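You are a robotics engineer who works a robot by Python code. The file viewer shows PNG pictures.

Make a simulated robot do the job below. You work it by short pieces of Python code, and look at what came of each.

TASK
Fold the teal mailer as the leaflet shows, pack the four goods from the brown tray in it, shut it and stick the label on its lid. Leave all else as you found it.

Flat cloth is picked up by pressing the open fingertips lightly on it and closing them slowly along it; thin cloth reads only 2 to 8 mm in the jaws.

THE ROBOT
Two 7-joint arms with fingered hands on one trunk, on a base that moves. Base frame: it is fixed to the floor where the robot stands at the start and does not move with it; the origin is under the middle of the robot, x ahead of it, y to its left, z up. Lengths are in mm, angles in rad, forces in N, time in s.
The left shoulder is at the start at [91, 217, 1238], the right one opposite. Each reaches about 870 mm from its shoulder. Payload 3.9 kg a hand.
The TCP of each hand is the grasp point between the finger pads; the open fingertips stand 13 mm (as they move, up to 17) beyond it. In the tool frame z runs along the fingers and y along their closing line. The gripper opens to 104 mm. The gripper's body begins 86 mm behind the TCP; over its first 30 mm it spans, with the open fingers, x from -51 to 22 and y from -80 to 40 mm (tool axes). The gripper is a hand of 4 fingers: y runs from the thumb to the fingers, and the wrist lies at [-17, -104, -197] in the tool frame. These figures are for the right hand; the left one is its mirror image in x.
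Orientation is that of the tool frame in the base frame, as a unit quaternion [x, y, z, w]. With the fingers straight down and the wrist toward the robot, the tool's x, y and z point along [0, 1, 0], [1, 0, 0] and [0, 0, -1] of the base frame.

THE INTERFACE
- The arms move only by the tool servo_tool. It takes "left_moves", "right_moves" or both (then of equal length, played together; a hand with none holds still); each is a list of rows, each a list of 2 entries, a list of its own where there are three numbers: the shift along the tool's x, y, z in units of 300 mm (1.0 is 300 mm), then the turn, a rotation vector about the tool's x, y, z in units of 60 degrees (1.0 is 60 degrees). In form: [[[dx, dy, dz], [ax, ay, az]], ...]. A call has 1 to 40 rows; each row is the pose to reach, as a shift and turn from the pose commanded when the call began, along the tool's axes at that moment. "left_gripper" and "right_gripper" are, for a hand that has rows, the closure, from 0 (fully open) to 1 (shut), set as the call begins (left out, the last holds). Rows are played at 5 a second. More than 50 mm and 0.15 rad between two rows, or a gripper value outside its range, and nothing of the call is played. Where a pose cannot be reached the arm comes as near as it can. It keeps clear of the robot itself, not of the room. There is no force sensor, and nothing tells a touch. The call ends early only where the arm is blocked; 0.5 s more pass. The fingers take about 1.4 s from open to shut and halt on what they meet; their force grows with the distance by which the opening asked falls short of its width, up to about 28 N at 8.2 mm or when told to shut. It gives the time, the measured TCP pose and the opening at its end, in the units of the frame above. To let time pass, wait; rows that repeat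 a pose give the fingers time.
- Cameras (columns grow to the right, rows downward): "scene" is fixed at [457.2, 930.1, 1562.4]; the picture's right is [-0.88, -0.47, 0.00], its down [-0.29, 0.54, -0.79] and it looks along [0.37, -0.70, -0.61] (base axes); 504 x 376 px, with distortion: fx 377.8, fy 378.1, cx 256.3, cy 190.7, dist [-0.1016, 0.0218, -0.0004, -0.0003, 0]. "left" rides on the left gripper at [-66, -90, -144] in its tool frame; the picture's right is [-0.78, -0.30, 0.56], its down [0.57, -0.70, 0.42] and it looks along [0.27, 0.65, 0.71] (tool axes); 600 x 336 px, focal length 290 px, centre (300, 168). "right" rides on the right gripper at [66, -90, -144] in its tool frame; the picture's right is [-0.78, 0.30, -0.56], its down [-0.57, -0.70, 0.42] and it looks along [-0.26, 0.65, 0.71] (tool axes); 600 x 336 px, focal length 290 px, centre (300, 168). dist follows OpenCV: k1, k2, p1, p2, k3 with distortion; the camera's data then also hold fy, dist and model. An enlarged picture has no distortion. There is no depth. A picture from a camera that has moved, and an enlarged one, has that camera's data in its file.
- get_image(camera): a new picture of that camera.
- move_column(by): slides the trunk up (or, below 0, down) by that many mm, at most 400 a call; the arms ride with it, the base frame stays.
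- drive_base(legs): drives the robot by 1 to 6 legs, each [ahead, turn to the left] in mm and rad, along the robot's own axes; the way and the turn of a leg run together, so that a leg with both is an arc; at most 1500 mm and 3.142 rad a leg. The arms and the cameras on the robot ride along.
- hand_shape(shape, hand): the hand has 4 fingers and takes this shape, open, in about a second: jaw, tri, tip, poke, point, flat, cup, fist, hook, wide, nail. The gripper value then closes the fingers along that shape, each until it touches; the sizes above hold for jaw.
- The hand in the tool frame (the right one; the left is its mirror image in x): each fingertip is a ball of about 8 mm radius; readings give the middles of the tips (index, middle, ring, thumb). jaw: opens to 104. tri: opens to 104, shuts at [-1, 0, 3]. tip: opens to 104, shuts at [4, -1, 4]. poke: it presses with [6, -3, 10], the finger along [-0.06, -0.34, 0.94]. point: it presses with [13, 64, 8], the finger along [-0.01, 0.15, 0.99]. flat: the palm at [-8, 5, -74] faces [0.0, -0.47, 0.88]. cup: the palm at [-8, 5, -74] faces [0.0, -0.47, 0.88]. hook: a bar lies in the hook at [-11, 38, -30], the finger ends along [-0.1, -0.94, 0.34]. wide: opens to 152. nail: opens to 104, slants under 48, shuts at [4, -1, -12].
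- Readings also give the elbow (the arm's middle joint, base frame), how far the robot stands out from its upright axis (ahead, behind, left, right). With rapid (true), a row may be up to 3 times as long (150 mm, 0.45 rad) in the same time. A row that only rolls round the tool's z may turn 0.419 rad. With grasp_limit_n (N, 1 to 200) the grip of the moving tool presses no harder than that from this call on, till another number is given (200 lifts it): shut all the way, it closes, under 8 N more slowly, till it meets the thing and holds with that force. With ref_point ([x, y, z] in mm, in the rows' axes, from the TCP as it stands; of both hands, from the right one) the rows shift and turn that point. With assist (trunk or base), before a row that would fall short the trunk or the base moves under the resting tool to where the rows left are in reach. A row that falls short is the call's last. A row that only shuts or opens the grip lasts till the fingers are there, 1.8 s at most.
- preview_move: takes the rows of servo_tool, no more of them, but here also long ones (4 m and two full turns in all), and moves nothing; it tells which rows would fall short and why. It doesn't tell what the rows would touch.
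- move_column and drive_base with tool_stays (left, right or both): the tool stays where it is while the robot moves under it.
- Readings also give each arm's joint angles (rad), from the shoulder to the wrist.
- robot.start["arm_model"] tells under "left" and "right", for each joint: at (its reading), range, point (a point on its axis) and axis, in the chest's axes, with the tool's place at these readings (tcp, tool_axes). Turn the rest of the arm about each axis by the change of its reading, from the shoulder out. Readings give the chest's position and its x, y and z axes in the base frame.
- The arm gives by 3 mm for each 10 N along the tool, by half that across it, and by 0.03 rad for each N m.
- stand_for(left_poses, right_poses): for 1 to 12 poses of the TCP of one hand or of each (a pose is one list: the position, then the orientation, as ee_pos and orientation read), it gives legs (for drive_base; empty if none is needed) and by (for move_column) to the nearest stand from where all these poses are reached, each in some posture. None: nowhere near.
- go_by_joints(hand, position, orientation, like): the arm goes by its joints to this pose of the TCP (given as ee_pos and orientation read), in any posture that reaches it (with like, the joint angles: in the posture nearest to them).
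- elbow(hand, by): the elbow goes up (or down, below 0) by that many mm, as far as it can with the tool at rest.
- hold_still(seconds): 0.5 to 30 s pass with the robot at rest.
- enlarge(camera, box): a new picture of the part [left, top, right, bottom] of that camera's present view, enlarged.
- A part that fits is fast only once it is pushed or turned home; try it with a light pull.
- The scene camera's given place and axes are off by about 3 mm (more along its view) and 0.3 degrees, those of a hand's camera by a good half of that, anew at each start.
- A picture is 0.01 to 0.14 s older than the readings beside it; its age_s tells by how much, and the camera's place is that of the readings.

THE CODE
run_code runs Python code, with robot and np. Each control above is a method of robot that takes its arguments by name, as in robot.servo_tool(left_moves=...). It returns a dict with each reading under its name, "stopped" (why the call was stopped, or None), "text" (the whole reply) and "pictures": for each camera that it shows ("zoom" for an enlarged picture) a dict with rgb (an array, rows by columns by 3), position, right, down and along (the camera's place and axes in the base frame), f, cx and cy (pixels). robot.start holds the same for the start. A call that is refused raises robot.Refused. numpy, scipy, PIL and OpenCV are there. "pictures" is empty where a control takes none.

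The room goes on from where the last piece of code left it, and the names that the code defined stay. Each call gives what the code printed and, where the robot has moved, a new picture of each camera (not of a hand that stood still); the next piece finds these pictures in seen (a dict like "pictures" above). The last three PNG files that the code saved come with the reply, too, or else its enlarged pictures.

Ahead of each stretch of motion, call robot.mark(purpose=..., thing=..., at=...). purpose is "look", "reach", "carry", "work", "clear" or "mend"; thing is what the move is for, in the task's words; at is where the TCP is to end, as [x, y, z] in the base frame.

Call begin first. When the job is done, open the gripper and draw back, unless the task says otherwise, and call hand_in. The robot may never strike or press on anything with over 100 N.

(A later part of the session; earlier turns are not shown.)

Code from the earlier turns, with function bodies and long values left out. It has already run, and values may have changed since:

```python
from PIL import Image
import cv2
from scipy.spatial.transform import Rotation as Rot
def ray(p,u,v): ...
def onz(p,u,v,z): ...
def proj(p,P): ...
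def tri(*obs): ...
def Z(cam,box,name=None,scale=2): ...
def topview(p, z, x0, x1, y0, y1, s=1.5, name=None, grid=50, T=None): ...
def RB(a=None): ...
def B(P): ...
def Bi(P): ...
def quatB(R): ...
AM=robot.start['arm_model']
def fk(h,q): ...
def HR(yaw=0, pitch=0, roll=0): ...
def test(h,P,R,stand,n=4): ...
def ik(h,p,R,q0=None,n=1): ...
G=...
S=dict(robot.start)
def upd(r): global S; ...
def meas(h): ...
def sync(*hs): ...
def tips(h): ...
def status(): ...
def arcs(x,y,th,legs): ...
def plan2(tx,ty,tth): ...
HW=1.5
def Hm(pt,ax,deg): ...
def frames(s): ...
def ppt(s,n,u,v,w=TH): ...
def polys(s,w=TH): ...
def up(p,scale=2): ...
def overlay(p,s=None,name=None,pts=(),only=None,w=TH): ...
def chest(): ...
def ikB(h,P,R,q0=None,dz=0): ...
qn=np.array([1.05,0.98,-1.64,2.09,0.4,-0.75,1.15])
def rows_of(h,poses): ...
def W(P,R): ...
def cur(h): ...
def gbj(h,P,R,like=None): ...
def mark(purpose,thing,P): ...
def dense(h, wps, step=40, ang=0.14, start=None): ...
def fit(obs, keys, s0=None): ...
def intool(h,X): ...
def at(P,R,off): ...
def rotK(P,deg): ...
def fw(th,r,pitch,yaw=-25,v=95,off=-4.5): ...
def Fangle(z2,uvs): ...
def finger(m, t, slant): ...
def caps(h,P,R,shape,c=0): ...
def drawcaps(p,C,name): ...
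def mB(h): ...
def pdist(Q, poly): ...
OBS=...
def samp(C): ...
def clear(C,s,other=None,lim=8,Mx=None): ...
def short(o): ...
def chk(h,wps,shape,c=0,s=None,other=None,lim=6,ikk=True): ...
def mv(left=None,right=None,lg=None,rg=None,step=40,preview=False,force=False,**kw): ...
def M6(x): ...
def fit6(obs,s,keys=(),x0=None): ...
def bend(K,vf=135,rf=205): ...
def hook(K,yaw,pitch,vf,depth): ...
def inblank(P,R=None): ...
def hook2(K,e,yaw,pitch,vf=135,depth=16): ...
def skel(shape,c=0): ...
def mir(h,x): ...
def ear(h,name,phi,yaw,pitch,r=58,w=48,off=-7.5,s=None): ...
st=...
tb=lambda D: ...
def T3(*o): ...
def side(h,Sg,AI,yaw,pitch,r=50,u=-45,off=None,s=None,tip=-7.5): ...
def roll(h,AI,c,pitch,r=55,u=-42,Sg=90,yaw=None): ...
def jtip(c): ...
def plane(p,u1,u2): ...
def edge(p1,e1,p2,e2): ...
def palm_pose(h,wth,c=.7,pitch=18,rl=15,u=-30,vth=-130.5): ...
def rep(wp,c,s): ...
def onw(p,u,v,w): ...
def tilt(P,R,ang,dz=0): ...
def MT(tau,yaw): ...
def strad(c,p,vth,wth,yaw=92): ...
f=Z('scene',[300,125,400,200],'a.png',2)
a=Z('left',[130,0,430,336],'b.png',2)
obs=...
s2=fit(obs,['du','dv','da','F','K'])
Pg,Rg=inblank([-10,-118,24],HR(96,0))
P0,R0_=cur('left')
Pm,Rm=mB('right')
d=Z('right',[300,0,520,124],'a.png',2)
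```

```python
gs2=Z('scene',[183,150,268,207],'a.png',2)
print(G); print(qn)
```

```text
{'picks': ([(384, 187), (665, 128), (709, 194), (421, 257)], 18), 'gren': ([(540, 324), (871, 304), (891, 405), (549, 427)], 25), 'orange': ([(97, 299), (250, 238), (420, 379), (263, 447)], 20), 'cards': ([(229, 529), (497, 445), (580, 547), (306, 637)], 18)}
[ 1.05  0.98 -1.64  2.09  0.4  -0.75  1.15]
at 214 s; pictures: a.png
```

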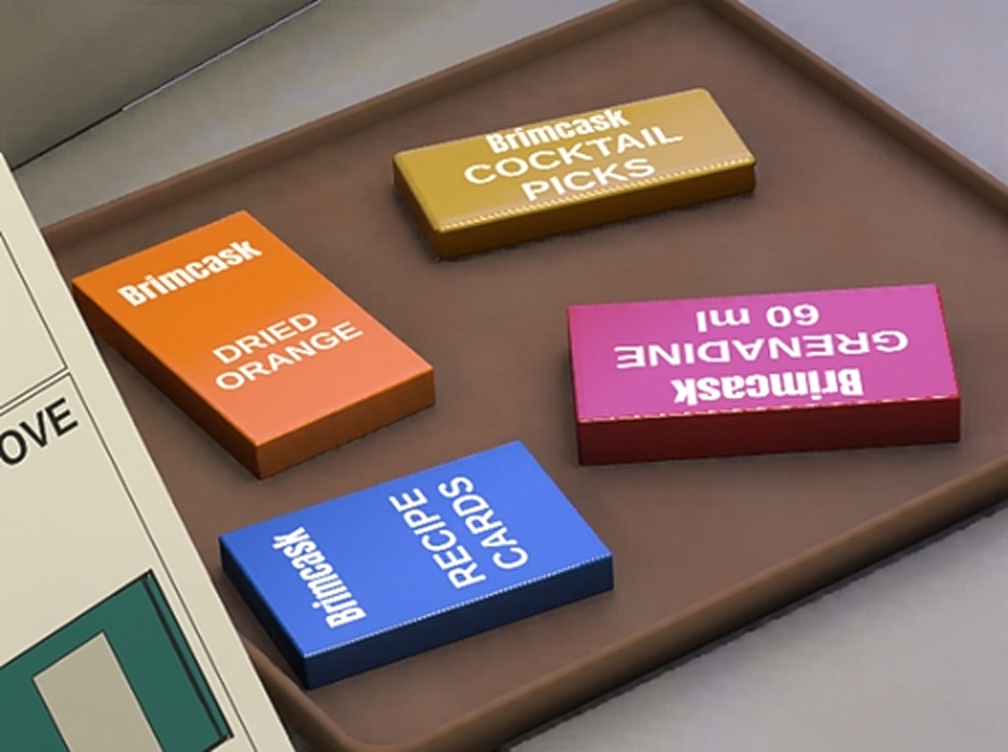

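```python
G2={'picks':([(392,155),(708,87),(760,159),(434,232)],[(755,193),(438,260)]),'gren':([(568,306),(937,284),(960,399),(577,422)],[(960,441),(580,464)]),
'orange':([(73,278),(246,211),(434,367),(256,446)],[(435,403),(259,477)]),'cards':([(220,537),(518,441),(612,553),(303,656)],[(613,587),(308,689)])}
GD={}
for k,(tp,bt) in G2.items():
    hs=[]
    for t,b_ in zip(tp[2:],bt):
        Pb=onz(gs2,*b_,826); o,d_=ray(gs2,*t); s_=((Pb-o)[:2]@d_[:2])/(d_[:2]@d_[:2]); hs.append((o+d_*s_)[2]-826)
    h=np.mean(hs); C=np.array([Bi(onz(gs2,*t,826+h)) for t in tp]); c=C.mean(0)
    e1=(C[1]-C[0]+C[2]-C[3])/2; e2=(C[3]-C[0]+C[2]-C[1])/2
    L,Wd=(e1,e2) if np.linalg.norm(e1)>np.linalg.norm(e2) else (e2,e1)
    ang=(np.degrees(np.arctan2(L[1],L[0]))-90+90)%180-90
    GD[k]=dict(c=c,L=np.linalg.norm(L),W=np.linalg.norm(Wd),h=h,yaw=ang)
    print(k,c.round(1),round(GD[k]['L']),round(GD[k]['W']),np.round(hs,1),'grasp yaw',round(ang,1))
for dz in (-100,-160,-220):
    print('dz',dz)
    for k,g in GD.items():
        o=[]
        for p,rl in((0,0),(10,0),(0,15),(0,25)):
            y=g['yaw'] if g['yaw']<45 else g['yaw']-180
            e,q,_,_=ikB('left',[g['c'][0],g['c'][1],18],HR(y,p,rl),qn,dz); o.append((p,rl,e,round(float(q[3]),2)))
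        print(' ',k,round(y),o)
    for u in(-10,40):
        print('  place',u,[(y,v,)+tuple((lambda r:(r[0],round(float(r[1][3]),2)))(ikB('left',[u,v,w],HR(y,0),qn,dz))) for y in(0,-90) for v in(0,90) for w in (20,120)])
```

```text
picks [304.2 325.7  14.9] 100 43 [12.   9.9] grasp yaw -27.8
gren [194.5 367.7  18.3] 104 55 [14.3 14.3] grasp yaw -44.1
orange [315.5 446.4  15.4] 99 57 [12.3 10.5] grasp yaw 77.8
cards [209.8 488.4  15.2] 87 56 [11.4 11. ] grasp yaw -21.0
dz -100
  picks -28 [(0, 0, 0.0, 0.9), (10, 0, 0.0, 1.07), (0, 15, 0.0, 1.15), (0, 25, 0.0, 1.2)]
  gren -44 [(0, 0, 0.0, 1.42), (10, 0, 0.0, 1.44), (0, 15, 0.0, 1.58), (0, 25, 0.0, 1.63)]
  orange -102 [(0, 0, 95.0, 0.36), (10, 0, 113.4, 0.27), (0, 15, 71.6, 0.28), (0, 25, 55.9, 0.3)]
  cards -21 [(0, 0, 0.0, 1.26), (10, 0, 0.0, 1.23), (0, 15, 0.0, 1.43), (0, 25, 0.0, 1.48)]
  place -10 [(0, 0, 0.0, 2.01), (0, 0, 0.0, 2.21), (0, 90, 0.0, 2.2), (0, 90, 0.0, 2.42), (-90, 0, 0.0, 1.97), (-90, 0, 0.0, 2.12), (-90, 90, 0.0, 2.09), (-90, 90, 0.0, 2.24)]
  place 40 [(0, 0, 0.0, 1.89), (0, 0, 0.0, 2.08), (0, 90, 0.0, 2.08), (0, 90, 0.0, 2.28), (-90, 0, 0.0, 1.78), (-90, 0, 0.0, 1.94), (-90, 90, 0.0, 1.9), (-90, 90, 0.0, 2.04)]
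dz -160
  picks -28 [(0, 0, 0.0, 1.08), (10, 0, 0.0, 1.23), (0, 15, 0.0, 1.29), (0, 25, 0.0, 1.35)]
  gren -44 [(0, 0, 0.0, 1.53), (10, 0, 0.0, 1.56), (0, 15, 0.0, 1.75), (0, 25, 0.0, 1.78)]
  orange -102 [(0, 0, 85.6, 0.36), (10, 0, 103.7, 0.26), (0, 15, 61.4, 0.27), (0, 25, 44.9, 0.29)]
  cards -21 [(0, 0, 0.0, 1.38), (10, 0, 0.0, 1.46), (0, 15, 0.0, 1.58), (0, 25, 0.0, 1.62)]
  place -10 [(0, 0, 0.0, 2.14), (0, 0, 0.0, 2.29), (0, 90, 0.0, 2.34), (0, 90, 0.0, 2.5), (-90, 0, 0.0, 2.07), (-90, 0, 0.0, 2.17), (-90, 90, 0.0, 2.19), (-90, 90, 0.0, 2.28)]
  place 40 [(0, 0, 0.0, 2.02), (0, 0, 0.0, 2.16), (0, 90, 0.0, 2.21), (0, 90, 0.0, 2.36), (-90, 0, 0.0, 1.89), (-90, 0, 0.0, 1.98), (-90, 90, 0.0, 2.0), (-90, 90, 0.0, 2.08)]
dz -220
  picks -28 [(0, 0, 0.0, 1.18), (10, 0, 0.0, 1.33), (0, 15, 0.0, 1.38), (0, 25, 0.0, 1.45)]
  gren -44 [(0, 0, 0.0, 1.6), (10, 0, 0.0, 1.64), (0, 15, 0.0, 1.83), (0, 25, 0.0, 1.91)]
  orange -102 [(0, 0, 79.7, 0.36), (10, 0, 94.0, 0.36), (0, 15, 54.8, 0.26), (0, 25, 37.4, 0.27)]
  cards -21 [(0, 0, 0.0, 1.46), (10, 0, 0.0, 1.55), (0, 15, 0.0, 1.66), (0, 25, 0.0, 1.73)]
  place -10 [(0, 0, 0.0, 2.24), (0, 0, 0.0, 2.33), (0, 90, 0.0, 2.45), (0, 90, 0.0, 2.5), (-90, 0, 0.0, 2.14), (-90, 0, 0.0, 2.18), (-90, 90, 0.0, 2.26), (-90, 90, 0.0, 2.29)]
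  place 40 [(0, 0, 0.0, 2.11), (0, 0, 0.0, 2.19), (0, 90, 0.0, 2.31), (0, 90, 0.0, 2.39), (-90, 0, 0.0, 1.95), (-90, 0, 0.0, 1.99), (-90, 90, 0.0, 2.06), (-90, 90, 0.1, 2.09)]
at 214 s; pictures: none, as the robot has not moved
```

```python
st.update(SL=90,AL=88,IL=92,FL=90,KL=90)
def rotax(ax,deg): return Rot.from_rotvec(np.array(ax,float)/np.linalg.norm(ax)*np.radians(deg)).as_matrix()
def wing(h,s,rho=70,lam=0,a=95,r=26,tw=0):
    g=1 if h=='left' else -1; n_='WL' if g>0 else 'WR'; M=frames(s)[n_]
    ea=M[:3,0]; er=g*M[:3,1]; n=-M[:3,2]
    z=-(np.sin(np.radians(rho))*er+np.cos(np.radians(rho))*ea); y=-n; R=np.c_[np.cross(y,z),y,z]
    R=rotax(g*ea,lam)@R
    R=rotax(frames(s)['base'][:3,1],tw)@R
    return ppt(s,n_,157.5+a,g*(110.5+r),HW),R
def tuckp(s,lam=0,r=22,v=-10):
    M=frames(s)['T']; z=-M[:3,0]; y=-M[:3,2]; R=np.c_[np.cross(y,z),y,z]
    return ppt(s,'T',306+r,v,HW),rotax(M[:3,1],-lam)@R
qR=np.array(qn)*np.array([1,1,1,1,1,1,1])
def seq(h,wps,dz,q0):
    q=q0;o=[]
    for w_ in wps:
        e,q,el,wr=ikB(h,w_[0],w_[1],q,dz); o.append(f'{e}|{np.round(q,1).tolist()}')
    return o
print(np.round(AM['left']['range'],2).tolist())
for du in (15,):
  s0=dict(st,du=du,dv=50,da=0,K=84,LID=2,T=38)
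  for dz in (0,-90):
    for rho in (55,75):
      ss=[dict(s0,WL=th,WR=th,LID=l,K=k) for th,l,k in((0,2,84),(25,2,84),(50,2,84),(75,2,84),(98,2,84),(98,22,88),(95,48,90))]
      wl=[wing('left',s,rho,lam,tw=tw) for s,lam,tw in zip(ss,(20,22,15,3,-8,-8,-5),(0,0,0,0,0,8,24))]
      print('du',du,'dz',dz,'rho',rho); print('\n'.join('   '+x for x in seq('left',wl,dz,np.array([1.3,1.1,-2.1,1.5,.3,.8,.3]))))
  ts=[tuckp(dict(s0,T=T,LID=l),lam) for T,l,lam in((0,2,8),(25,0,13),(55,-3,13),(85,-6,13))]
  for dz in (0,-90): print('tuck',dz,[t[0].round().tolist() for t in ts]); print('\n'.join('   '+x for x in seq('right',ts,dz,qn)))
```

```text
[[-1.15, 2.97], [-0.4, 2.57], [-2.57, 2.57], [0.03, 2.51], [-2.86, 2.86], [-2.01, 2.01], [-3.0, 3.0]]
du 15 dz 0 rho 55
   0.0|[1.3, 0.9, -2.1, 1.1, 0.0, 1.4, -0.3]
   0.0|[1.3, 1.3, -2.0, 1.7, 0.2, 0.7, -0.3]
   0.0|[1.0, 1.4, -1.7, 2.0, 0.3, 0.3, -0.4]
   0.0|[0.6, 1.3, -1.2, 2.1, 0.2, -0.1, -0.3]
   0.0|[0.4, 1.2, -1.1, 2.2, 0.0, -0.4, -0.1]
   0.0|[-0.2, 0.9, -0.7, 2.1, -0.5, -0.2, -0.3]
   0.0|[-0.5, 0.5, -0.6, 2.0, -0.6, 0.2, -0.7]
du 15 dz 0 rho 75
   0.0|[1.1, 0.9, -2.0, 1.0, 0.2, 1.5, -0.6]
   0.0|[1.0, 1.3, -1.8, 1.7, 0.4, 0.8, -0.8]
   0.0|[0.6, 1.3, -1.4, 2.0, 0.8, 0.4, -1.1]
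   0.0|[0.9, 1.4, -1.6, 2.2, 2.0, 0.4, -2.1]
   0.0|[1.0, 1.3, -1.7, 2.3, 2.4, 0.7, -2.5]
   0.0|[0.8, 1.2, -1.8, 2.2, 1.9, 1.0, -2.5]
   0.0|[0.7, 1.0, -1.9, 2.0, 1.6, 1.2, -2.5]
du 15 dz -90 rho 55
   0.0|[1.5, 1.1, -2.0, 1.3, -0.0, 1.4, -0.2]
   0.0|[1.5, 1.4, -2.0, 1.8, 0.1, 0.8, -0.1]
   0.0|[1.3, 1.5, -1.9, 2.1, 0.2, 0.3, -0.1]
   0.0|[1.0, 1.5, -1.5, 2.3, 0.1, -0.0, 0.0]
   0.0|[0.8, 1.4, -1.4, 2.3, 0.0, -0.4, 0.2]
   0.0|[0.3, 1.4, -1.1, 2.3, -0.8, -0.4, 0.5]
   0.0|[0.2, 1.3, -1.2, 2.2, -1.4, -0.6, 0.9]
du 15 dz -90 rho 75
   0.0|[1.3, 1.1, -1.9, 1.3, 0.1, 1.4, -0.5]
   0.0|[1.2, 1.4, -1.8, 1.9, 0.4, 0.8, -0.6]
   0.0|[0.9, 1.6, -1.5, 2.2, 0.9, 0.3, -1.1]
   0.0|[1.4, 1.5, -1.8, 2.4, 2.2, 0.4, -2.1]
   0.0|[1.5, 1.4, -1.9, 2.4, 2.7, 0.7, -2.4]
   0.0|[1.3, 1.3, -2.0, 2.5, 2.2, 1.0, -2.5]
   0.0|[1.0, 1.2, -2.1, 2.4, 1.8, 1.3, -2.6]
tuck 0 [[112.0, 40.0, 252.0], [108.0, 40.0, 251.0], [107.0, 40.0, 244.0], [110.0, 40.0, 234.0]]
   0.0|[1.2, 0.8, -1.4, 2.1, 0.6, -1.4, 1.6]
   0.0|[1.1, 0.8, -1.6, 2.1, -0.1, -1.5, 1.9]
   0.0|[1.1, 0.7, -1.9, 1.8, -0.7, -1.7, 2.1]
   0.0|[1.0, 0.5, -2.0, 1.4, -1.0, -1.9, 2.3]
tuck -90 [[112.0, 40.0, 252.0], [108.0, 40.0, 251.0], [107.0, 40.0, 244.0], [110.0, 40.0, 234.0]]
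   0.0|[1.4, 0.9, -1.3, 2.1, 0.8, -1.4, 1.6]
   0.0|[1.3, 0.9, -1.6, 2.2, 0.1, -1.5, 1.8]
   0.0|[1.2, 0.8, -1.8, 2.1, -0.5, -1.7, 2.1]
   0.0|[1.2, 0.6, -2.0, 1.7, -0.9, -1.9, 2.2]
at 214 s; pictures: none, as the robot has not moved
```

```python
g=GD['orange']
for dz in (-80,-110,-140):
    print(dz,[(y,p,rl)+tuple((lambda r:(r[0],round(float(r[1][3]),2)))(ikB('left',[g['c'][0],g['c'][1],16],HR(y,p,rl),qn,dz))) for y,p,rl in((-12,0,0),(-12,0,8),(-12,3,8))])
lf=Z('scene',[0,110,230,320],'a.png',2)
```

```text
-80 [(-12, 0, 0, 4.2, 0.36), (-12, 0, 8, 0.0, 0.68), (-12, 3, 8, 0.0, 0.77)]
-110 [(-12, 0, 0, 0.0, 0.59), (-12, 0, 8, 0.0, 0.83), (-12, 3, 8, 0.0, 0.91)]
-140 [(-12, 0, 0, 0.0, 0.76), (-12, 0, 8, 0.0, 0.93), (-12, 3, 8, 0.0, 1.0)]
at 214 s; pictures: a.png
```

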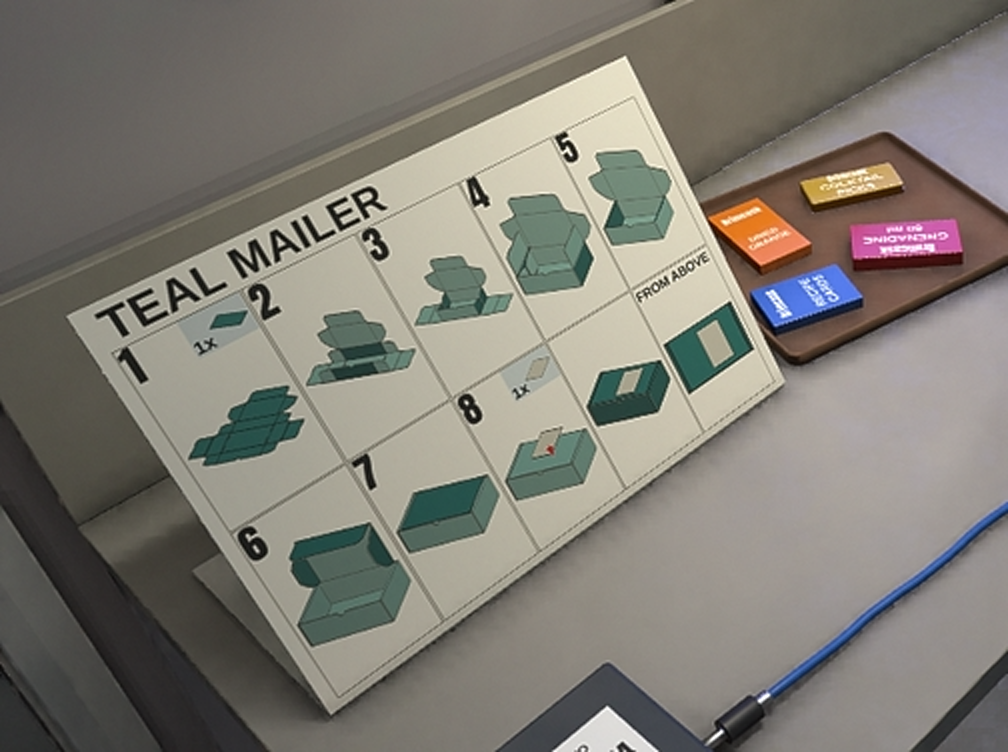

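```python
br,bl=Bi(onz(lf,786,385,823)),Bi(onz(lf,330,715,823)); e=(bl-br)/np.linalg.norm(bl-br)
def on_perp(px,P):
    o,d_=ray(lf,*px); o=Bi(o); d_=RB().T@d_; return o+d_*((P-o)@e)/(d_@e)
tr,tl=on_perp((626,57),br),on_perp((67,316),bl); print(br.round(),bl.round(),tr.round(),tl.round())
LEAF=(br,bl,tl,tr)
# rigid move of the box with both pinches
c0=np.array([-7.1,25.5,0]); c1=np.array([15,52,0]); Q=rotax([0,0,1],4.3)
def rig(h,t,dz):
    P,R=cur(h); Qt=rotax([0,0,1],4.3*t); return c0+(c1-c0)*t+Qt@(P-c0)+[0,0,dz],Qt@R
mark('carry','mailer',rig('left',1,0)[0])
mv(left=[rig('left',.15,3),rig('left',.55,4),rig('left',.92,3),rig('left',1,0)],right=[rig('right',.15,3),rig('right',.55,4),rig('right',.92,3),rig('right',1,0)])
st.update(du=15,dv=52,da=0)
Pl,Rl_=cur('left'); Pr,Rr_=cur('right')
mark('clear','mailer',Pl+[0,25,110])
mv(left=[(Pl,Rl_,2),(Pl+[6,4,40],HR(-90,10,-12),1),(Pl+[0,8,95],HR(-85,5,-3),2)],right=[(Pr,Rr_,2),(Pr+[0,0,45],Rr_,1),(Pr+[0,-6,100],HR(92,0),2)],lg=.6,rg=.6,step=50)
status()
a=Z('right',[200,0,520,180],'a.png',2); b=Z('left',[120,0,440,180],'b.png',2); f=Z('scene',[280,115,390,205],'c.png',2)
```

```text
[148. 576.   1.] [148. 996.   1.] [301. 576. 261.] [304. 996. 257.]
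TEXT ["left joints allow a turn about the tool's z of: [6.283, -3.491]"]
TEXT ["left joints allow a turn about the tool's z of: [4.887, -2.967]"]
t 218.0 stopped None base [261.1, -110.6, -0.226] chest [-446.39   57.61  506.  ]
left jaw w 42.2 tcp [-15.77 180.91 120.2 ] meas-cmd [-0.64 -2.68  0.2 ] [ 0.01 -0.08  0.31] q [ 1.46  1.23 -2.25  1.91 -0.07  0.35  1.11] elb [-163.  493.  549.]
   tips [[-21.9, 152.0, 119.6], [-1.8, 153.2, 117.9], [18.7, 154.7, 120.6], [-18.3, 211.3, 114.7]]
right jaw w 42.0 tcp [  5.44 -73.08 121.5 ] meas-cmd [-0.75  1.79 -2.5 ] [ 0.03 -0.23  0.12] q [ 0.97  1.18 -1.49  1.68 -1.    0.72  1.75] elb [-193. -395.  467.]
   tips [[-4.6, -44.6, 117.0], [15.2, -44.1, 117.4], [36.9, -42.8, 122.1], [5.9, -101.5, 118.4]]
at 218 s; pictures: scene, right, left, a.png, b.png, c.png
```

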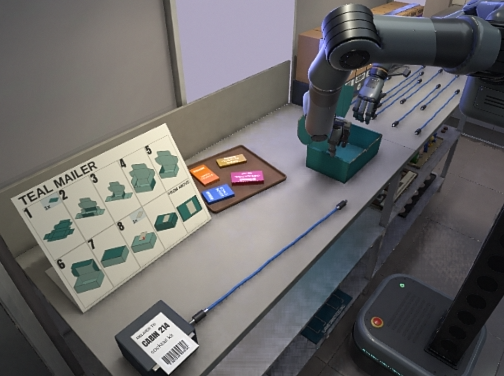

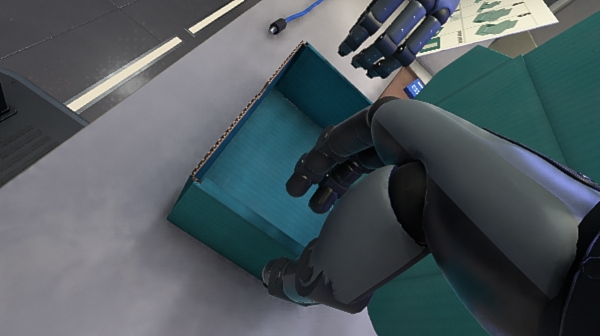

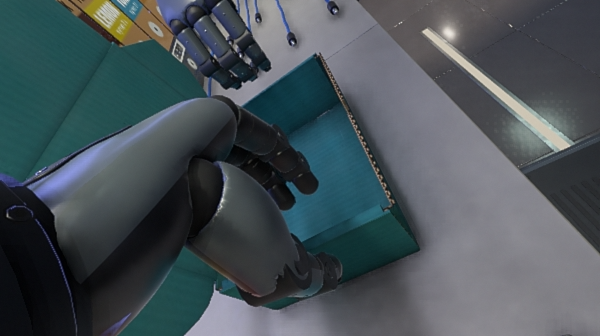

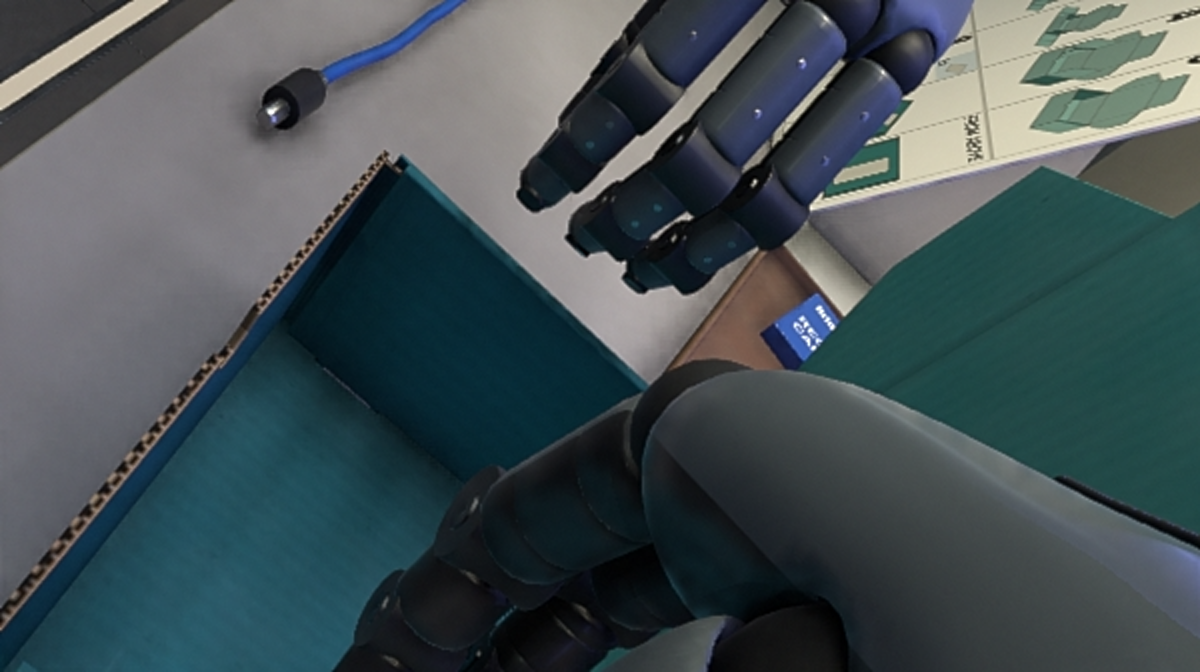

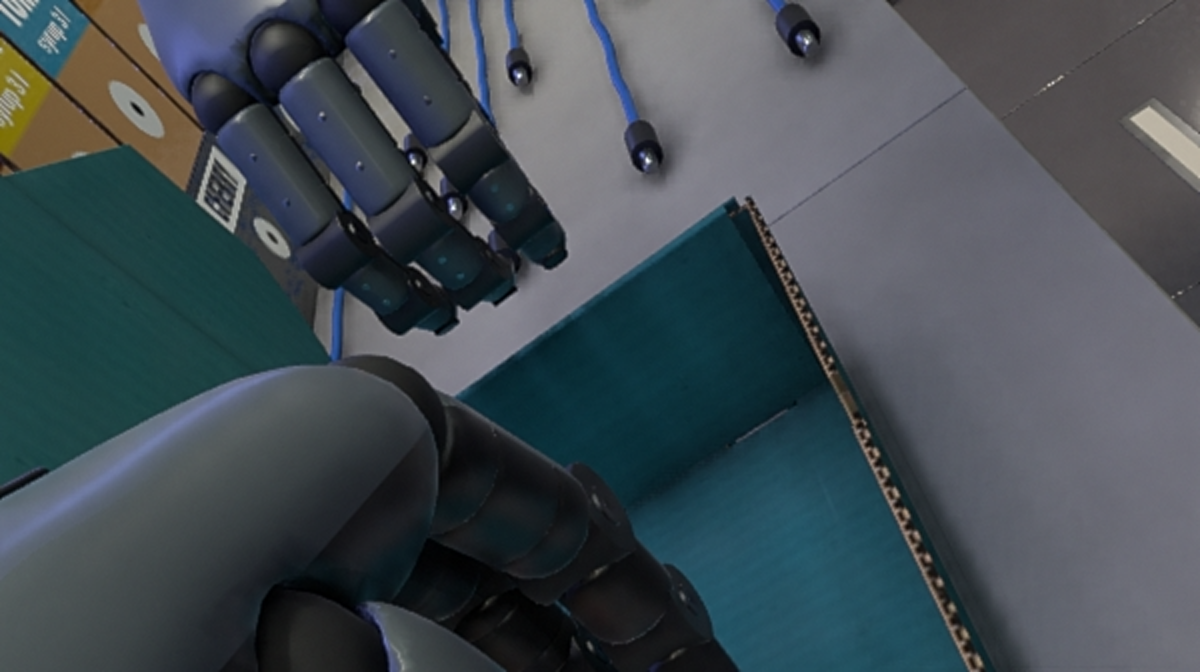

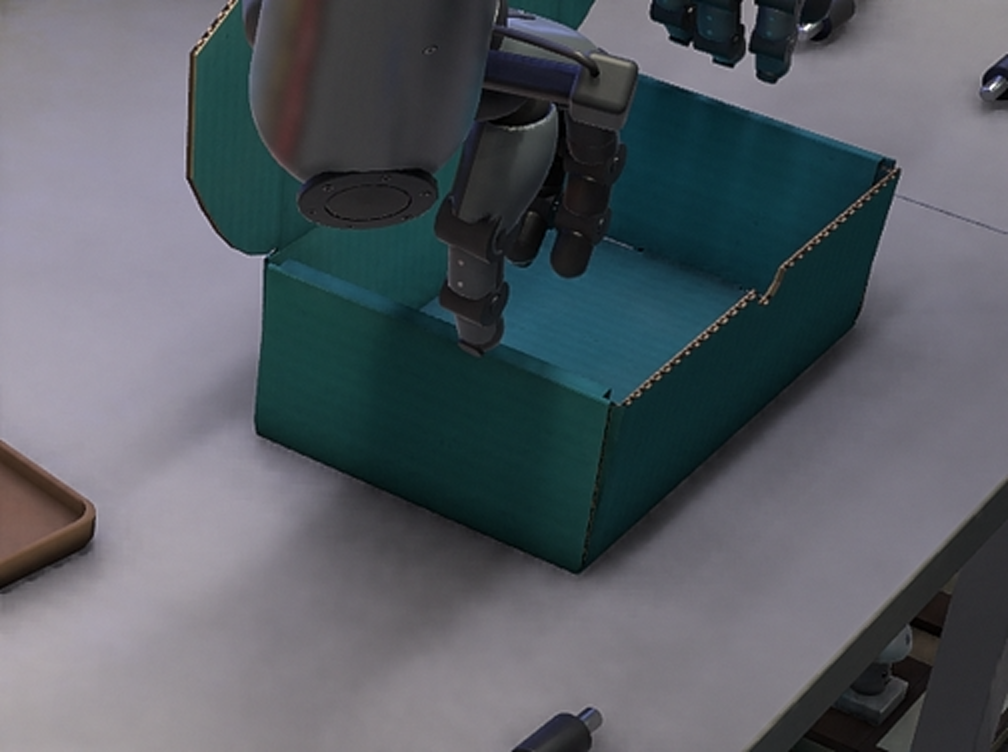

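```python
obs=[(f,(256,432),'base',(78,122.5,0)),(f,(580,573),'base',(-78,122.5,0)),(f,(856,324),'base',(-78,-122,0)),(f,(622,406),'F',(-157.5,118,0)),(f,(901,170),'F',(-157.5,-118,0)),(f,(264,258),'K',(157.5,118,0)),
(a,(386,152),'F',(-157.5,118)),(a,(1043,167),'WL',(275,181.5)),(b,(750,198),'F',(-157.5,-118)),(b,(131,146),'WR',(275,-181.5))]
s2=fit(obs,['du','dv','da','F','K','LID']); st.update({k:float(s2[k]) for k in ['du','dv','da','F','K','LID']})
a2=Z('right',[275,88,315,118],'a.png',2); b2=Z('left',[305,98,345,128],'b.png',2)
```

```text
{'du': 16.0, 'dv': 52.9, 'da': -0.1, 'F': 86.8, 'K': 86.5, 'LID': 0.2} res [2.5 2.5 0.8 1.6 0.5 0.4 0.8 1.2 3.7 3.6]
at 218 s; pictures: a.png, b.png
```

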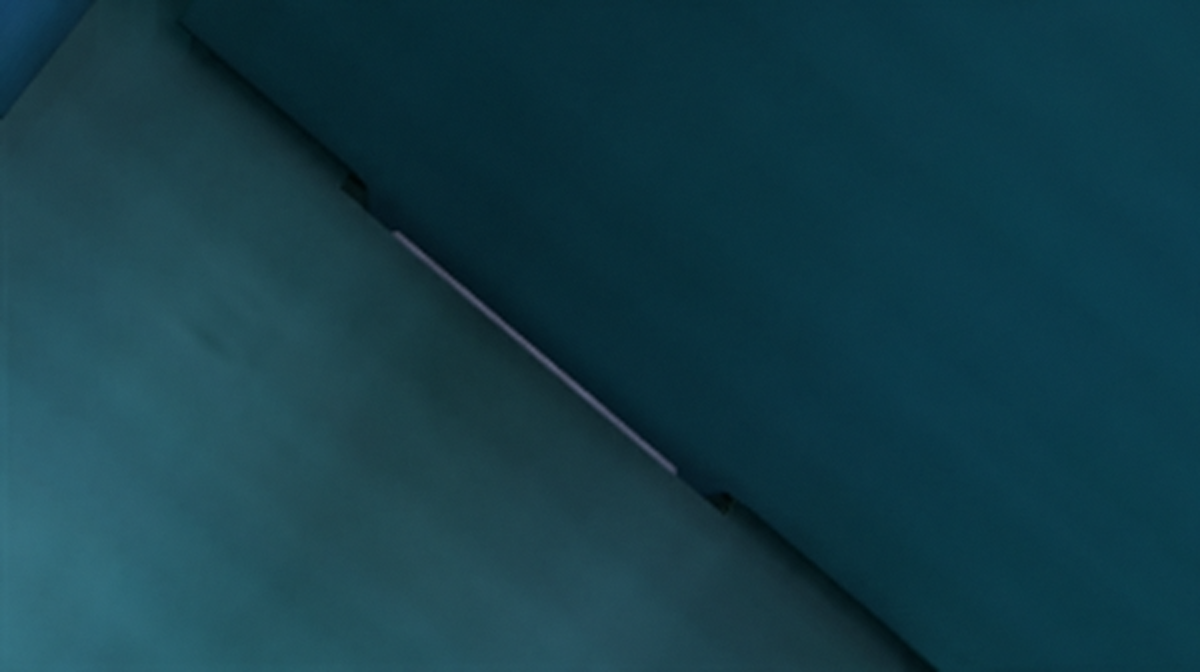

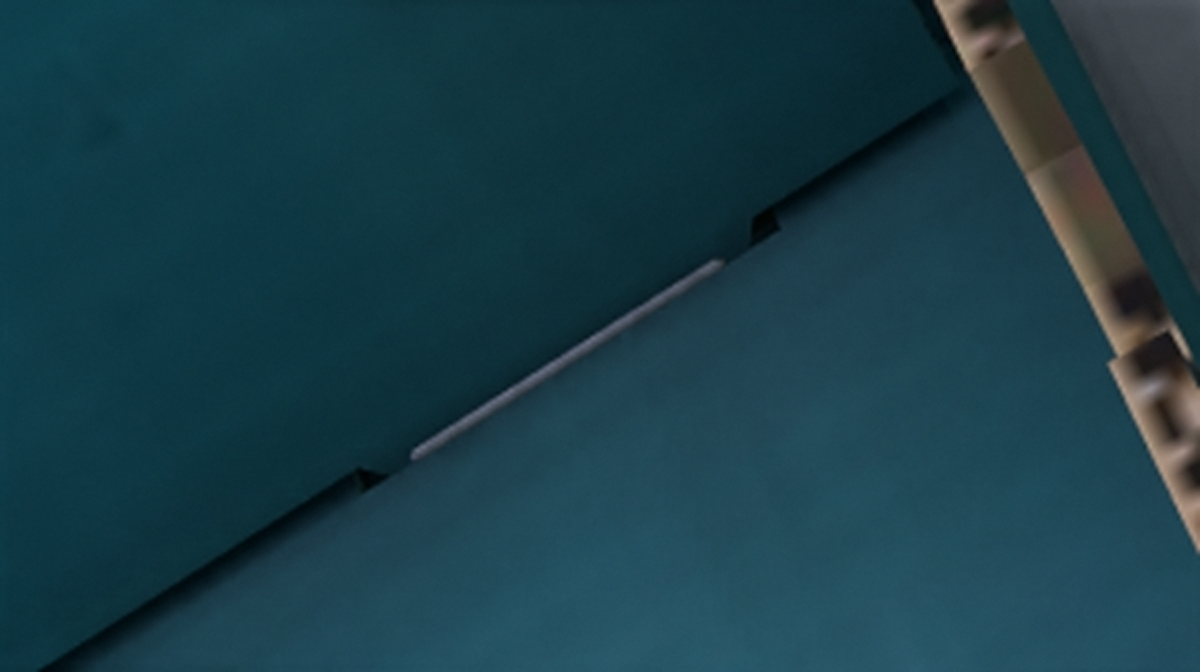

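```python
sync('left','right')
OBS['leaflet']=([(148,576),(303,576),(303,996),(148,996)],0,0)
def leafd(C):
    P,r,n=samp(C); br,bl,tl,tr=LEAF; ev=(bl-br); L1=np.linalg.norm(ev); ev/=L1; ea=tr-br; L2=np.linalg.norm(ea); ea/=L2
    Q=P-br; c=np.clip(Q@ev,0,L1)[:,None]*ev+np.clip(Q@ea,0,L2)[:,None]*ea; d=np.linalg.norm(Q-c,axis=1)-r; return round(float(d.min())),str(n[d.argmin()])
g=GD['orange']; Ro=HR(-12.2,0,0); Po=np.array([g['c'][0],g['c'][1],0.])
wl=[(np.array([0,290,160.]),HR(-62,0)),(np.array([110,390,190.]),HR(-35,0)),(Po+[-6,0,200],Ro)]
wr=[(np.array([-5,-110,190.]),HR(85,3)),(np.array([-15,-135,265.]),HR(70,5))]
chk('left',wl,'jaw',.6,st,None,lim=25); print([leafd(caps('left',*w_,'jaw',.3)) for w_ in wl])
for k,g_ in GD.items(): print(k,leafd(caps('left',np.r_[g_['c'][:2],15],HR(g_['yaw'] if k!='orange' else -12),'jaw',.3)))
mark('reach','dried orange pack',Po+[-6,0,75])
mv(left=wl,right=[w_+(6,) for w_ in wr],step=45)
upd(robot.hand_shape(shape='wide',hand='left'))
upd(robot.move_column(by=-125)); sync('left','right'); status(); print(S['left_fingertips'])
```

```text
0 [  0. 290. 160.] ik0.0 q[1.7, 1.6, -2.5, 2.0, -0.1, 0.2, 1.3] 
1 [110. 390. 190.] ik0.0 q[1.8, 1.5, -2.5, 1.8, 0.1, 0.2, 1.6] 
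2 [310. 446. 200.] ik0.0 q[1.5, 0.9, -2.6, 0.8, 0.3, 0.5, 2.1] 
[(326, 't2'), (194, 'f22'), (92, 'palm')]
picks (140, 'wrist2')
gren (121, 'wrist2')
orange (51, 'wrist2')
cards (41, 'palm')
TEXT ["left joints allow a turn about the tool's z of: [0.175, -0.349]"]
t 224.3 stopped None base [261.1, -110.6, -0.226] chest [-447.37   57.4   379.6 ]
left wide w 151.0 tcp [310.45 446.29  79.1 ] meas-cmd [0. 0. 0.] [0. 0. 0.] q [ 1.41  0.95 -2.22  0.66 -0.13  0.56  2.28] elb [-115.  435.  389.]
   tips [[386.3, 413.8, 93.4], [395.1, 438.7, 92.6], [399.2, 464.9, 97.1], [228.8, 464.4, 93.2]]
right jaw w 42.0 tcp [ -15.82 -137.06  142.6 ] meas-cmd [0. 0. 0.] [0. 0. 0.] q [ 1.02  1.73 -1.39  2.08 -0.81  0.64  1.98] elb [-303. -445.  444.]
   tips [[-14.3, -106.7, 140.6], [4.2, -113.6, 140.9], [24.7, -121.0, 145.6], [-26.0, -163.2, 137.0]]
[[-15.2, 81.1, -14.1], [11.0, 84.3, -13.3], [37.5, 82.6, -17.7], [-0.1, -83.6, -14.3]]
at 224 s; pictures: scene, right, left
```

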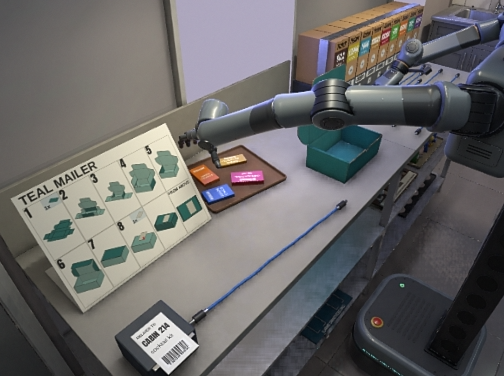

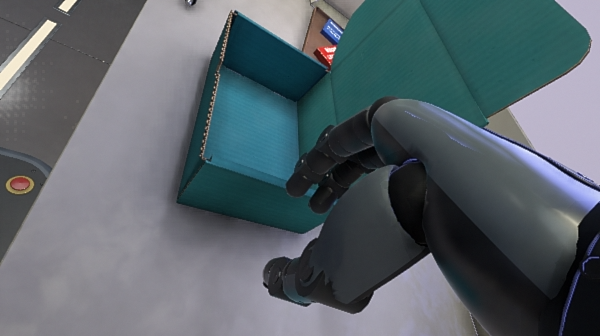

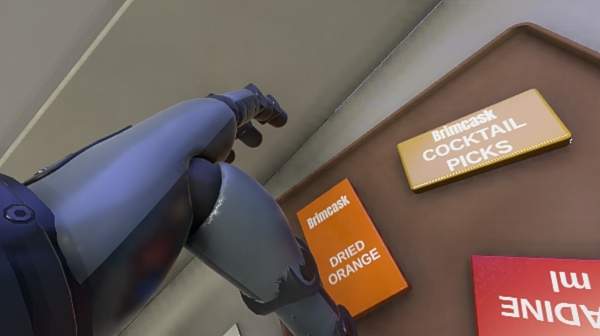

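```python
import inspect,time
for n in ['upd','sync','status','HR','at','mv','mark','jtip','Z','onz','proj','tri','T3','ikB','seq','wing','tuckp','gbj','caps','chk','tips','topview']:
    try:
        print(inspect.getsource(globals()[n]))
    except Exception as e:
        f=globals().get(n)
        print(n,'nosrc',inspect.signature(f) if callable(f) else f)
status()
print(GD)
```

```text
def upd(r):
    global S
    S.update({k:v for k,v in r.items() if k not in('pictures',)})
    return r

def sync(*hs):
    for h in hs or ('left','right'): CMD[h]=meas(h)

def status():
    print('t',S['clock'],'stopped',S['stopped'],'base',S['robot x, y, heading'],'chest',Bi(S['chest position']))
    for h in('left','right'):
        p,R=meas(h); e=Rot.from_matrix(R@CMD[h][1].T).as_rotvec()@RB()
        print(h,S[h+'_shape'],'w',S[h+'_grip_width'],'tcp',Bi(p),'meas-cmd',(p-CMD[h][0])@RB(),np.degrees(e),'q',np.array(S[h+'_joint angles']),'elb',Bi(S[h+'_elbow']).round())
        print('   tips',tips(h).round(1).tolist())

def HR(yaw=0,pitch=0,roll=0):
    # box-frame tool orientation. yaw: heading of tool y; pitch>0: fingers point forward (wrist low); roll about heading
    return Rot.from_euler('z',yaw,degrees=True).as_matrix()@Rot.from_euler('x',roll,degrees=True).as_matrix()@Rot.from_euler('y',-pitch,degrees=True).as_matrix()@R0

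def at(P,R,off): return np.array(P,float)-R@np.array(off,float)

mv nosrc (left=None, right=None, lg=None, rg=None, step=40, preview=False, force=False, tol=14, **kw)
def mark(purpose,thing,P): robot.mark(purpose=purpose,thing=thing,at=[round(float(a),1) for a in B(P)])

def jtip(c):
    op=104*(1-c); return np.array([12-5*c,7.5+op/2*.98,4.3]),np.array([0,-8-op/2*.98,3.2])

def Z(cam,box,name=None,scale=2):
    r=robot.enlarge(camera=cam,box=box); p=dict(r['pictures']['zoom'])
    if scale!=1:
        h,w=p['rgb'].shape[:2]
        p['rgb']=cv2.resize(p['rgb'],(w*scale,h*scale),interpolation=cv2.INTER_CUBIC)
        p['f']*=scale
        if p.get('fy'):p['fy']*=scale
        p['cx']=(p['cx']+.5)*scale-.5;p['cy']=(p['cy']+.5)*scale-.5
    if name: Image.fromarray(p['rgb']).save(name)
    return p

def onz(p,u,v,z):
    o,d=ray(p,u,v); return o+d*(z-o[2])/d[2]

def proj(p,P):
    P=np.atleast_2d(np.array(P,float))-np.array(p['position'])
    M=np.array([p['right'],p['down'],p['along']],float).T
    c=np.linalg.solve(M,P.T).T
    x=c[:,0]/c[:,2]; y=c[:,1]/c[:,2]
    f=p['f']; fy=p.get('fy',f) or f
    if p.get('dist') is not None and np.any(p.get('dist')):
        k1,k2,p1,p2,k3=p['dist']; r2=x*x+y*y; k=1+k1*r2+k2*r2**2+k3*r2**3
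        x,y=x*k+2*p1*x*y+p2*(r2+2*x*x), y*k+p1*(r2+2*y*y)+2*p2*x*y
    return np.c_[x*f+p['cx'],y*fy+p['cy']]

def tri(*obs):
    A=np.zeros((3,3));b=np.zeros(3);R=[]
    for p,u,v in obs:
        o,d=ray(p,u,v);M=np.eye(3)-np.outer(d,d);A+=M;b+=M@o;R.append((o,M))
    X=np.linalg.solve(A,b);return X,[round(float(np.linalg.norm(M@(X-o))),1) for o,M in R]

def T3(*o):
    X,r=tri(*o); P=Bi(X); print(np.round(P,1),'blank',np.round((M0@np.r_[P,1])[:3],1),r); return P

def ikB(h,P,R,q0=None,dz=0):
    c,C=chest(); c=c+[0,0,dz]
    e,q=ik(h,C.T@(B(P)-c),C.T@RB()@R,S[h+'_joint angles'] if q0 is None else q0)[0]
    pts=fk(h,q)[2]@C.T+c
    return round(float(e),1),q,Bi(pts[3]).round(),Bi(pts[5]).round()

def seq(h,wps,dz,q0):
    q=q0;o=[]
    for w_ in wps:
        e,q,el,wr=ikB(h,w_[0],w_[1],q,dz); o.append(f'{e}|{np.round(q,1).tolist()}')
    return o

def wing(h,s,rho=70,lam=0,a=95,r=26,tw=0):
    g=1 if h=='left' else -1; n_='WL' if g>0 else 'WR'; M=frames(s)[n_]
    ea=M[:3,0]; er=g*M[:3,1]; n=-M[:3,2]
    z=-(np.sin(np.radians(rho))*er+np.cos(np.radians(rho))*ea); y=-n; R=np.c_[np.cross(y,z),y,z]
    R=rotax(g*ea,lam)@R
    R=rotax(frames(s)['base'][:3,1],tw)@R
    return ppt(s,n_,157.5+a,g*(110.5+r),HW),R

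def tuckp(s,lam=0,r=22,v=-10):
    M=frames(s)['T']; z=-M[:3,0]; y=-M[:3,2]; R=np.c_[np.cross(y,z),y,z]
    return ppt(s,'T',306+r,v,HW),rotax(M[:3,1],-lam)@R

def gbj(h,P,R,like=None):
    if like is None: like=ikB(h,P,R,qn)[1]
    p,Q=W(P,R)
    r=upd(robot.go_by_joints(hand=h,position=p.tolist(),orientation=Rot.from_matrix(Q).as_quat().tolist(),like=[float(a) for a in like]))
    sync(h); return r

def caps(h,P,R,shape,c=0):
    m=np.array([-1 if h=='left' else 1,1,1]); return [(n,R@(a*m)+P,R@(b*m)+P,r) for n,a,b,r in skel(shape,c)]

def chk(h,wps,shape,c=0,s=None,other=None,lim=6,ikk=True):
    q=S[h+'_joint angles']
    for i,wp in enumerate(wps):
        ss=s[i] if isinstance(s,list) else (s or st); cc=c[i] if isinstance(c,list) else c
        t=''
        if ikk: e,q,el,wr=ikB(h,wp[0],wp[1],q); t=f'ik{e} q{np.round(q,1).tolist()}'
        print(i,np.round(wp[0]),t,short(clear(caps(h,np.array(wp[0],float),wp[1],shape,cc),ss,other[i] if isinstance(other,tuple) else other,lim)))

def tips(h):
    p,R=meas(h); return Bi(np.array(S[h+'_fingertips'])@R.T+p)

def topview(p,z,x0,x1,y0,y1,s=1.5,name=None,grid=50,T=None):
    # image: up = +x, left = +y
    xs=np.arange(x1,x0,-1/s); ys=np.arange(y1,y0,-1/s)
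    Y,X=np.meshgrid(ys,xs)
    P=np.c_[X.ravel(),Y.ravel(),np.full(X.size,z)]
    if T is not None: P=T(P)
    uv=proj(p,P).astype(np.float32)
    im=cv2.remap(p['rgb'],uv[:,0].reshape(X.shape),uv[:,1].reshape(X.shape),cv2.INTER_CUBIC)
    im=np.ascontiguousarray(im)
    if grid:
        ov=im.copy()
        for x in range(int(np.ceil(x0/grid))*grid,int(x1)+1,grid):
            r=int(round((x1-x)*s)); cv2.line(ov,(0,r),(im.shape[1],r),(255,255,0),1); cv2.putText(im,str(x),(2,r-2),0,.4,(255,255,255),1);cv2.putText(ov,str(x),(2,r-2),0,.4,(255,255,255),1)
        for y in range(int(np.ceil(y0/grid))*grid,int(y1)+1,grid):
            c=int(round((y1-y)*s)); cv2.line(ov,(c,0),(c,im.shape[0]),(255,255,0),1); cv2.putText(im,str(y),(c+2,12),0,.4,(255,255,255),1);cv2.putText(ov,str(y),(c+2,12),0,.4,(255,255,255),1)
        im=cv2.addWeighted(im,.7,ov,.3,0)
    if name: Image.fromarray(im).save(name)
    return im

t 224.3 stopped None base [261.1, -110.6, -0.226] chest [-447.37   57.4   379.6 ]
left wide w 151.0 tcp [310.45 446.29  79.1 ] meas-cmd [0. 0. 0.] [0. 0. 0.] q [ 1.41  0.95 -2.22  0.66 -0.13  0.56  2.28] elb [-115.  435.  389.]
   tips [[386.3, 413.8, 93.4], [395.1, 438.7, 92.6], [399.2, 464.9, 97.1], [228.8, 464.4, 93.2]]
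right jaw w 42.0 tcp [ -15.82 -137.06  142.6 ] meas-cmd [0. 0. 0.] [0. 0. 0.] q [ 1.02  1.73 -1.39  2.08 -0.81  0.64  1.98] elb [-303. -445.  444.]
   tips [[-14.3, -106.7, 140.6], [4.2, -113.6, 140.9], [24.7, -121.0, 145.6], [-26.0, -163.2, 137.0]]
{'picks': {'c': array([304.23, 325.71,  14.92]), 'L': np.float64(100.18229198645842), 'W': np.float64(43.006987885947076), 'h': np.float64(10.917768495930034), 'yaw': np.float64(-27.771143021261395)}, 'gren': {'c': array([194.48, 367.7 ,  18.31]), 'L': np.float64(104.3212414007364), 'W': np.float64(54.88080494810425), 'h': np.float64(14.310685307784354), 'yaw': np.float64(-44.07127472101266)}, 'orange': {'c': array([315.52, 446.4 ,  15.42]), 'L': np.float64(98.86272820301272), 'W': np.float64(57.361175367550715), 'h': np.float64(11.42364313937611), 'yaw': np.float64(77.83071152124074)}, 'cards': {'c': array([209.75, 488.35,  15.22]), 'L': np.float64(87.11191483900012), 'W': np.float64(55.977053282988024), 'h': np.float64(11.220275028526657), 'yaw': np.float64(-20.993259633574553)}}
at 224 s; pictures: none, as the robot has not moved
```

```python
ps=robot.get_image(camera='scene')['pictures']['scene']
pl=robot.get_image(camera='left')['pictures']['left']
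pr=robot.get_image(camera='right')['pictures']['right']
Image.fromarray(ps['rgb']).resize((1008,752),Image.BICUBIC).save('/tmp/a.png')
Image.fromarray(pl['rgb']).resize((1200,672),Image.BICUBIC).save('/tmp/b.png')
Image.fromarray(pr['rgb']).resize((1200,672),Image.BICUBIC).save('/tmp/c.png')
print(S.keys())
print(st)
```

```text
dict_keys(['stopped', 'text', 'clock', 'left_ee_pos', 'left_orientation', 'left_grip_width', 'left_shape', 'left_fingertips', 'left_joint angles', 'left_elbow', 'right_ee_pos', 'right_orientation', 'right_grip_width', 'right_shape', 'right_fingertips', 'right_joint angles', 'right_elbow', 'trunk travel left (down, up)', 'robot x, y, heading', 'stands out', 'chest position', 'chest axes', 'pictures', 'arm_model', "left joints allow a turn about the tool's z of", "right joints allow a turn about the tool's z of", 'right hand out of reach, approached as far as the arm can'])
{'F': 86.82032506377793, 'K': 86.54106381721265, 'FL': 90, 'FR': 90, 'KL': 90, 'KR': 90, 'SL': 90, 'SR': 90, 'AL': 88, 'AR': 88, 'IL': 92, 'IR': 92, 'LID': 0.18270557380684038, 'WL': 0, 'WR': 0, 'T': 0, 'du': 16.006098145076816, 'dv': 52.934061108635596, 'da': -0.09889513012004732}
at 224 s; pictures: a.png, b.png, c.png
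```

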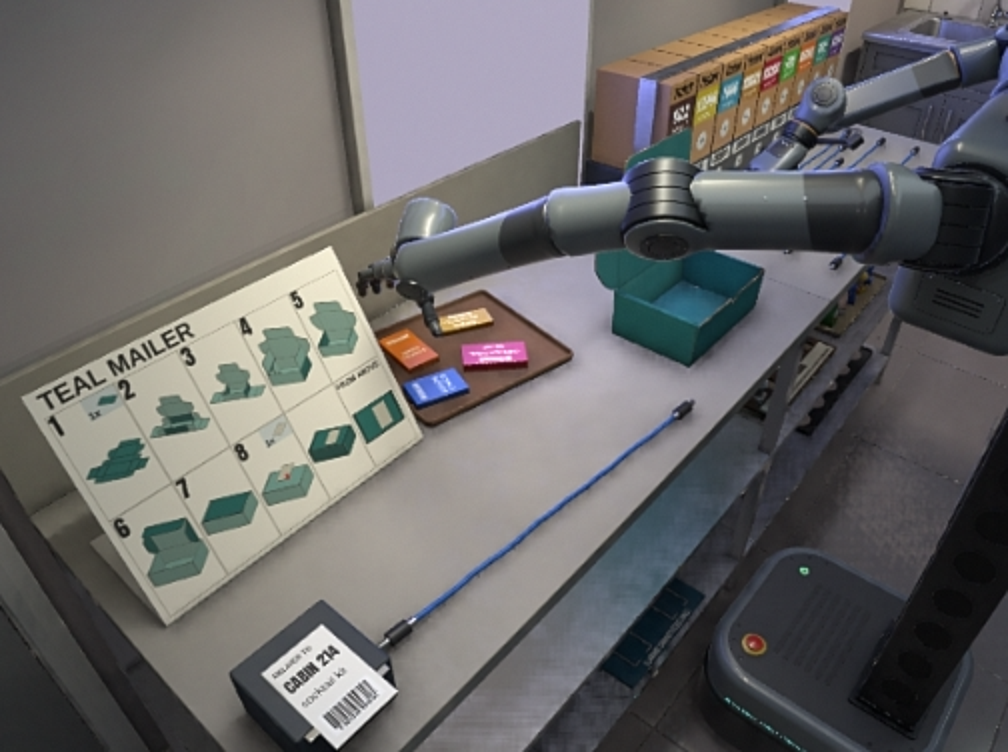

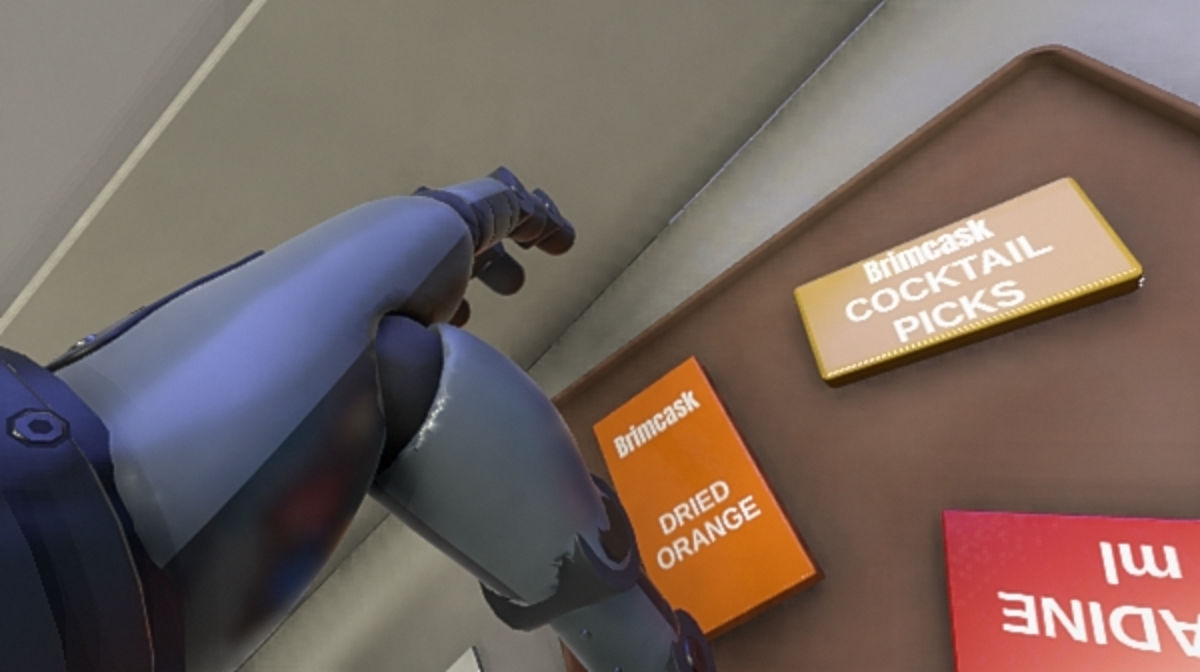

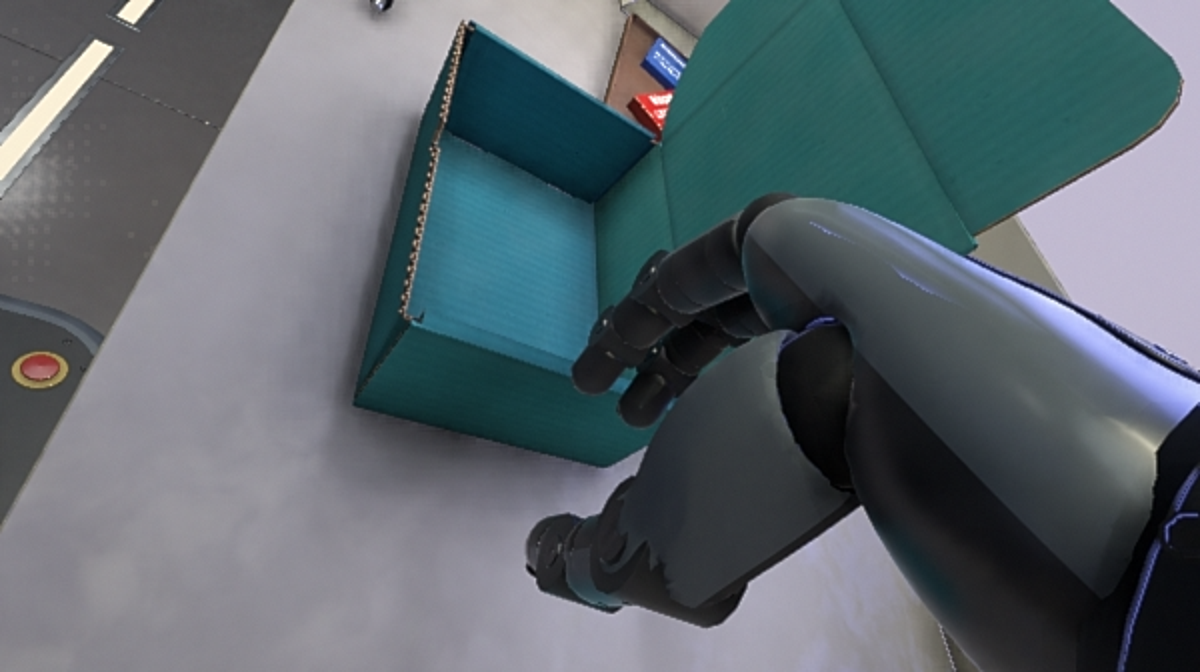

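```python
zl=Z('left',[280,70,600,336],'/tmp/a.png',scale=2)
zs=Z('scene',[180,135,295,220],'/tmp/b.png',scale=2)
print(zl['rgb'].shape,zs['rgb'].shape)
def drawg(p,name):
    im=p['rgb'].copy()
    for k,g in GD.items():
        a=np.radians(g['yaw']); ex=np.array([np.cos(a),np.sin(a),0]); ey=np.array([-np.sin(a),np.cos(a),0])
        C=[g['c']+sx*ex*g['W']/2+sy*ey*g['L']/2 for sx,sy in((1,1),(1,-1),(-1,-1),(-1,1))]
        uv=proj(p,B(np.array(C)))
        cv2.polylines(im,[np.round(uv).astype(np.int32)],True,(0,255,0),1)
    Image.fromarray(im).save(name)
drawg(zl,'/tmp/a.png');drawg(zs,'/tmp/b.png')
```

```text
(672, 1200, 3) (752, 1008, 3)
at 224 s; pictures: a.png, b.png
```

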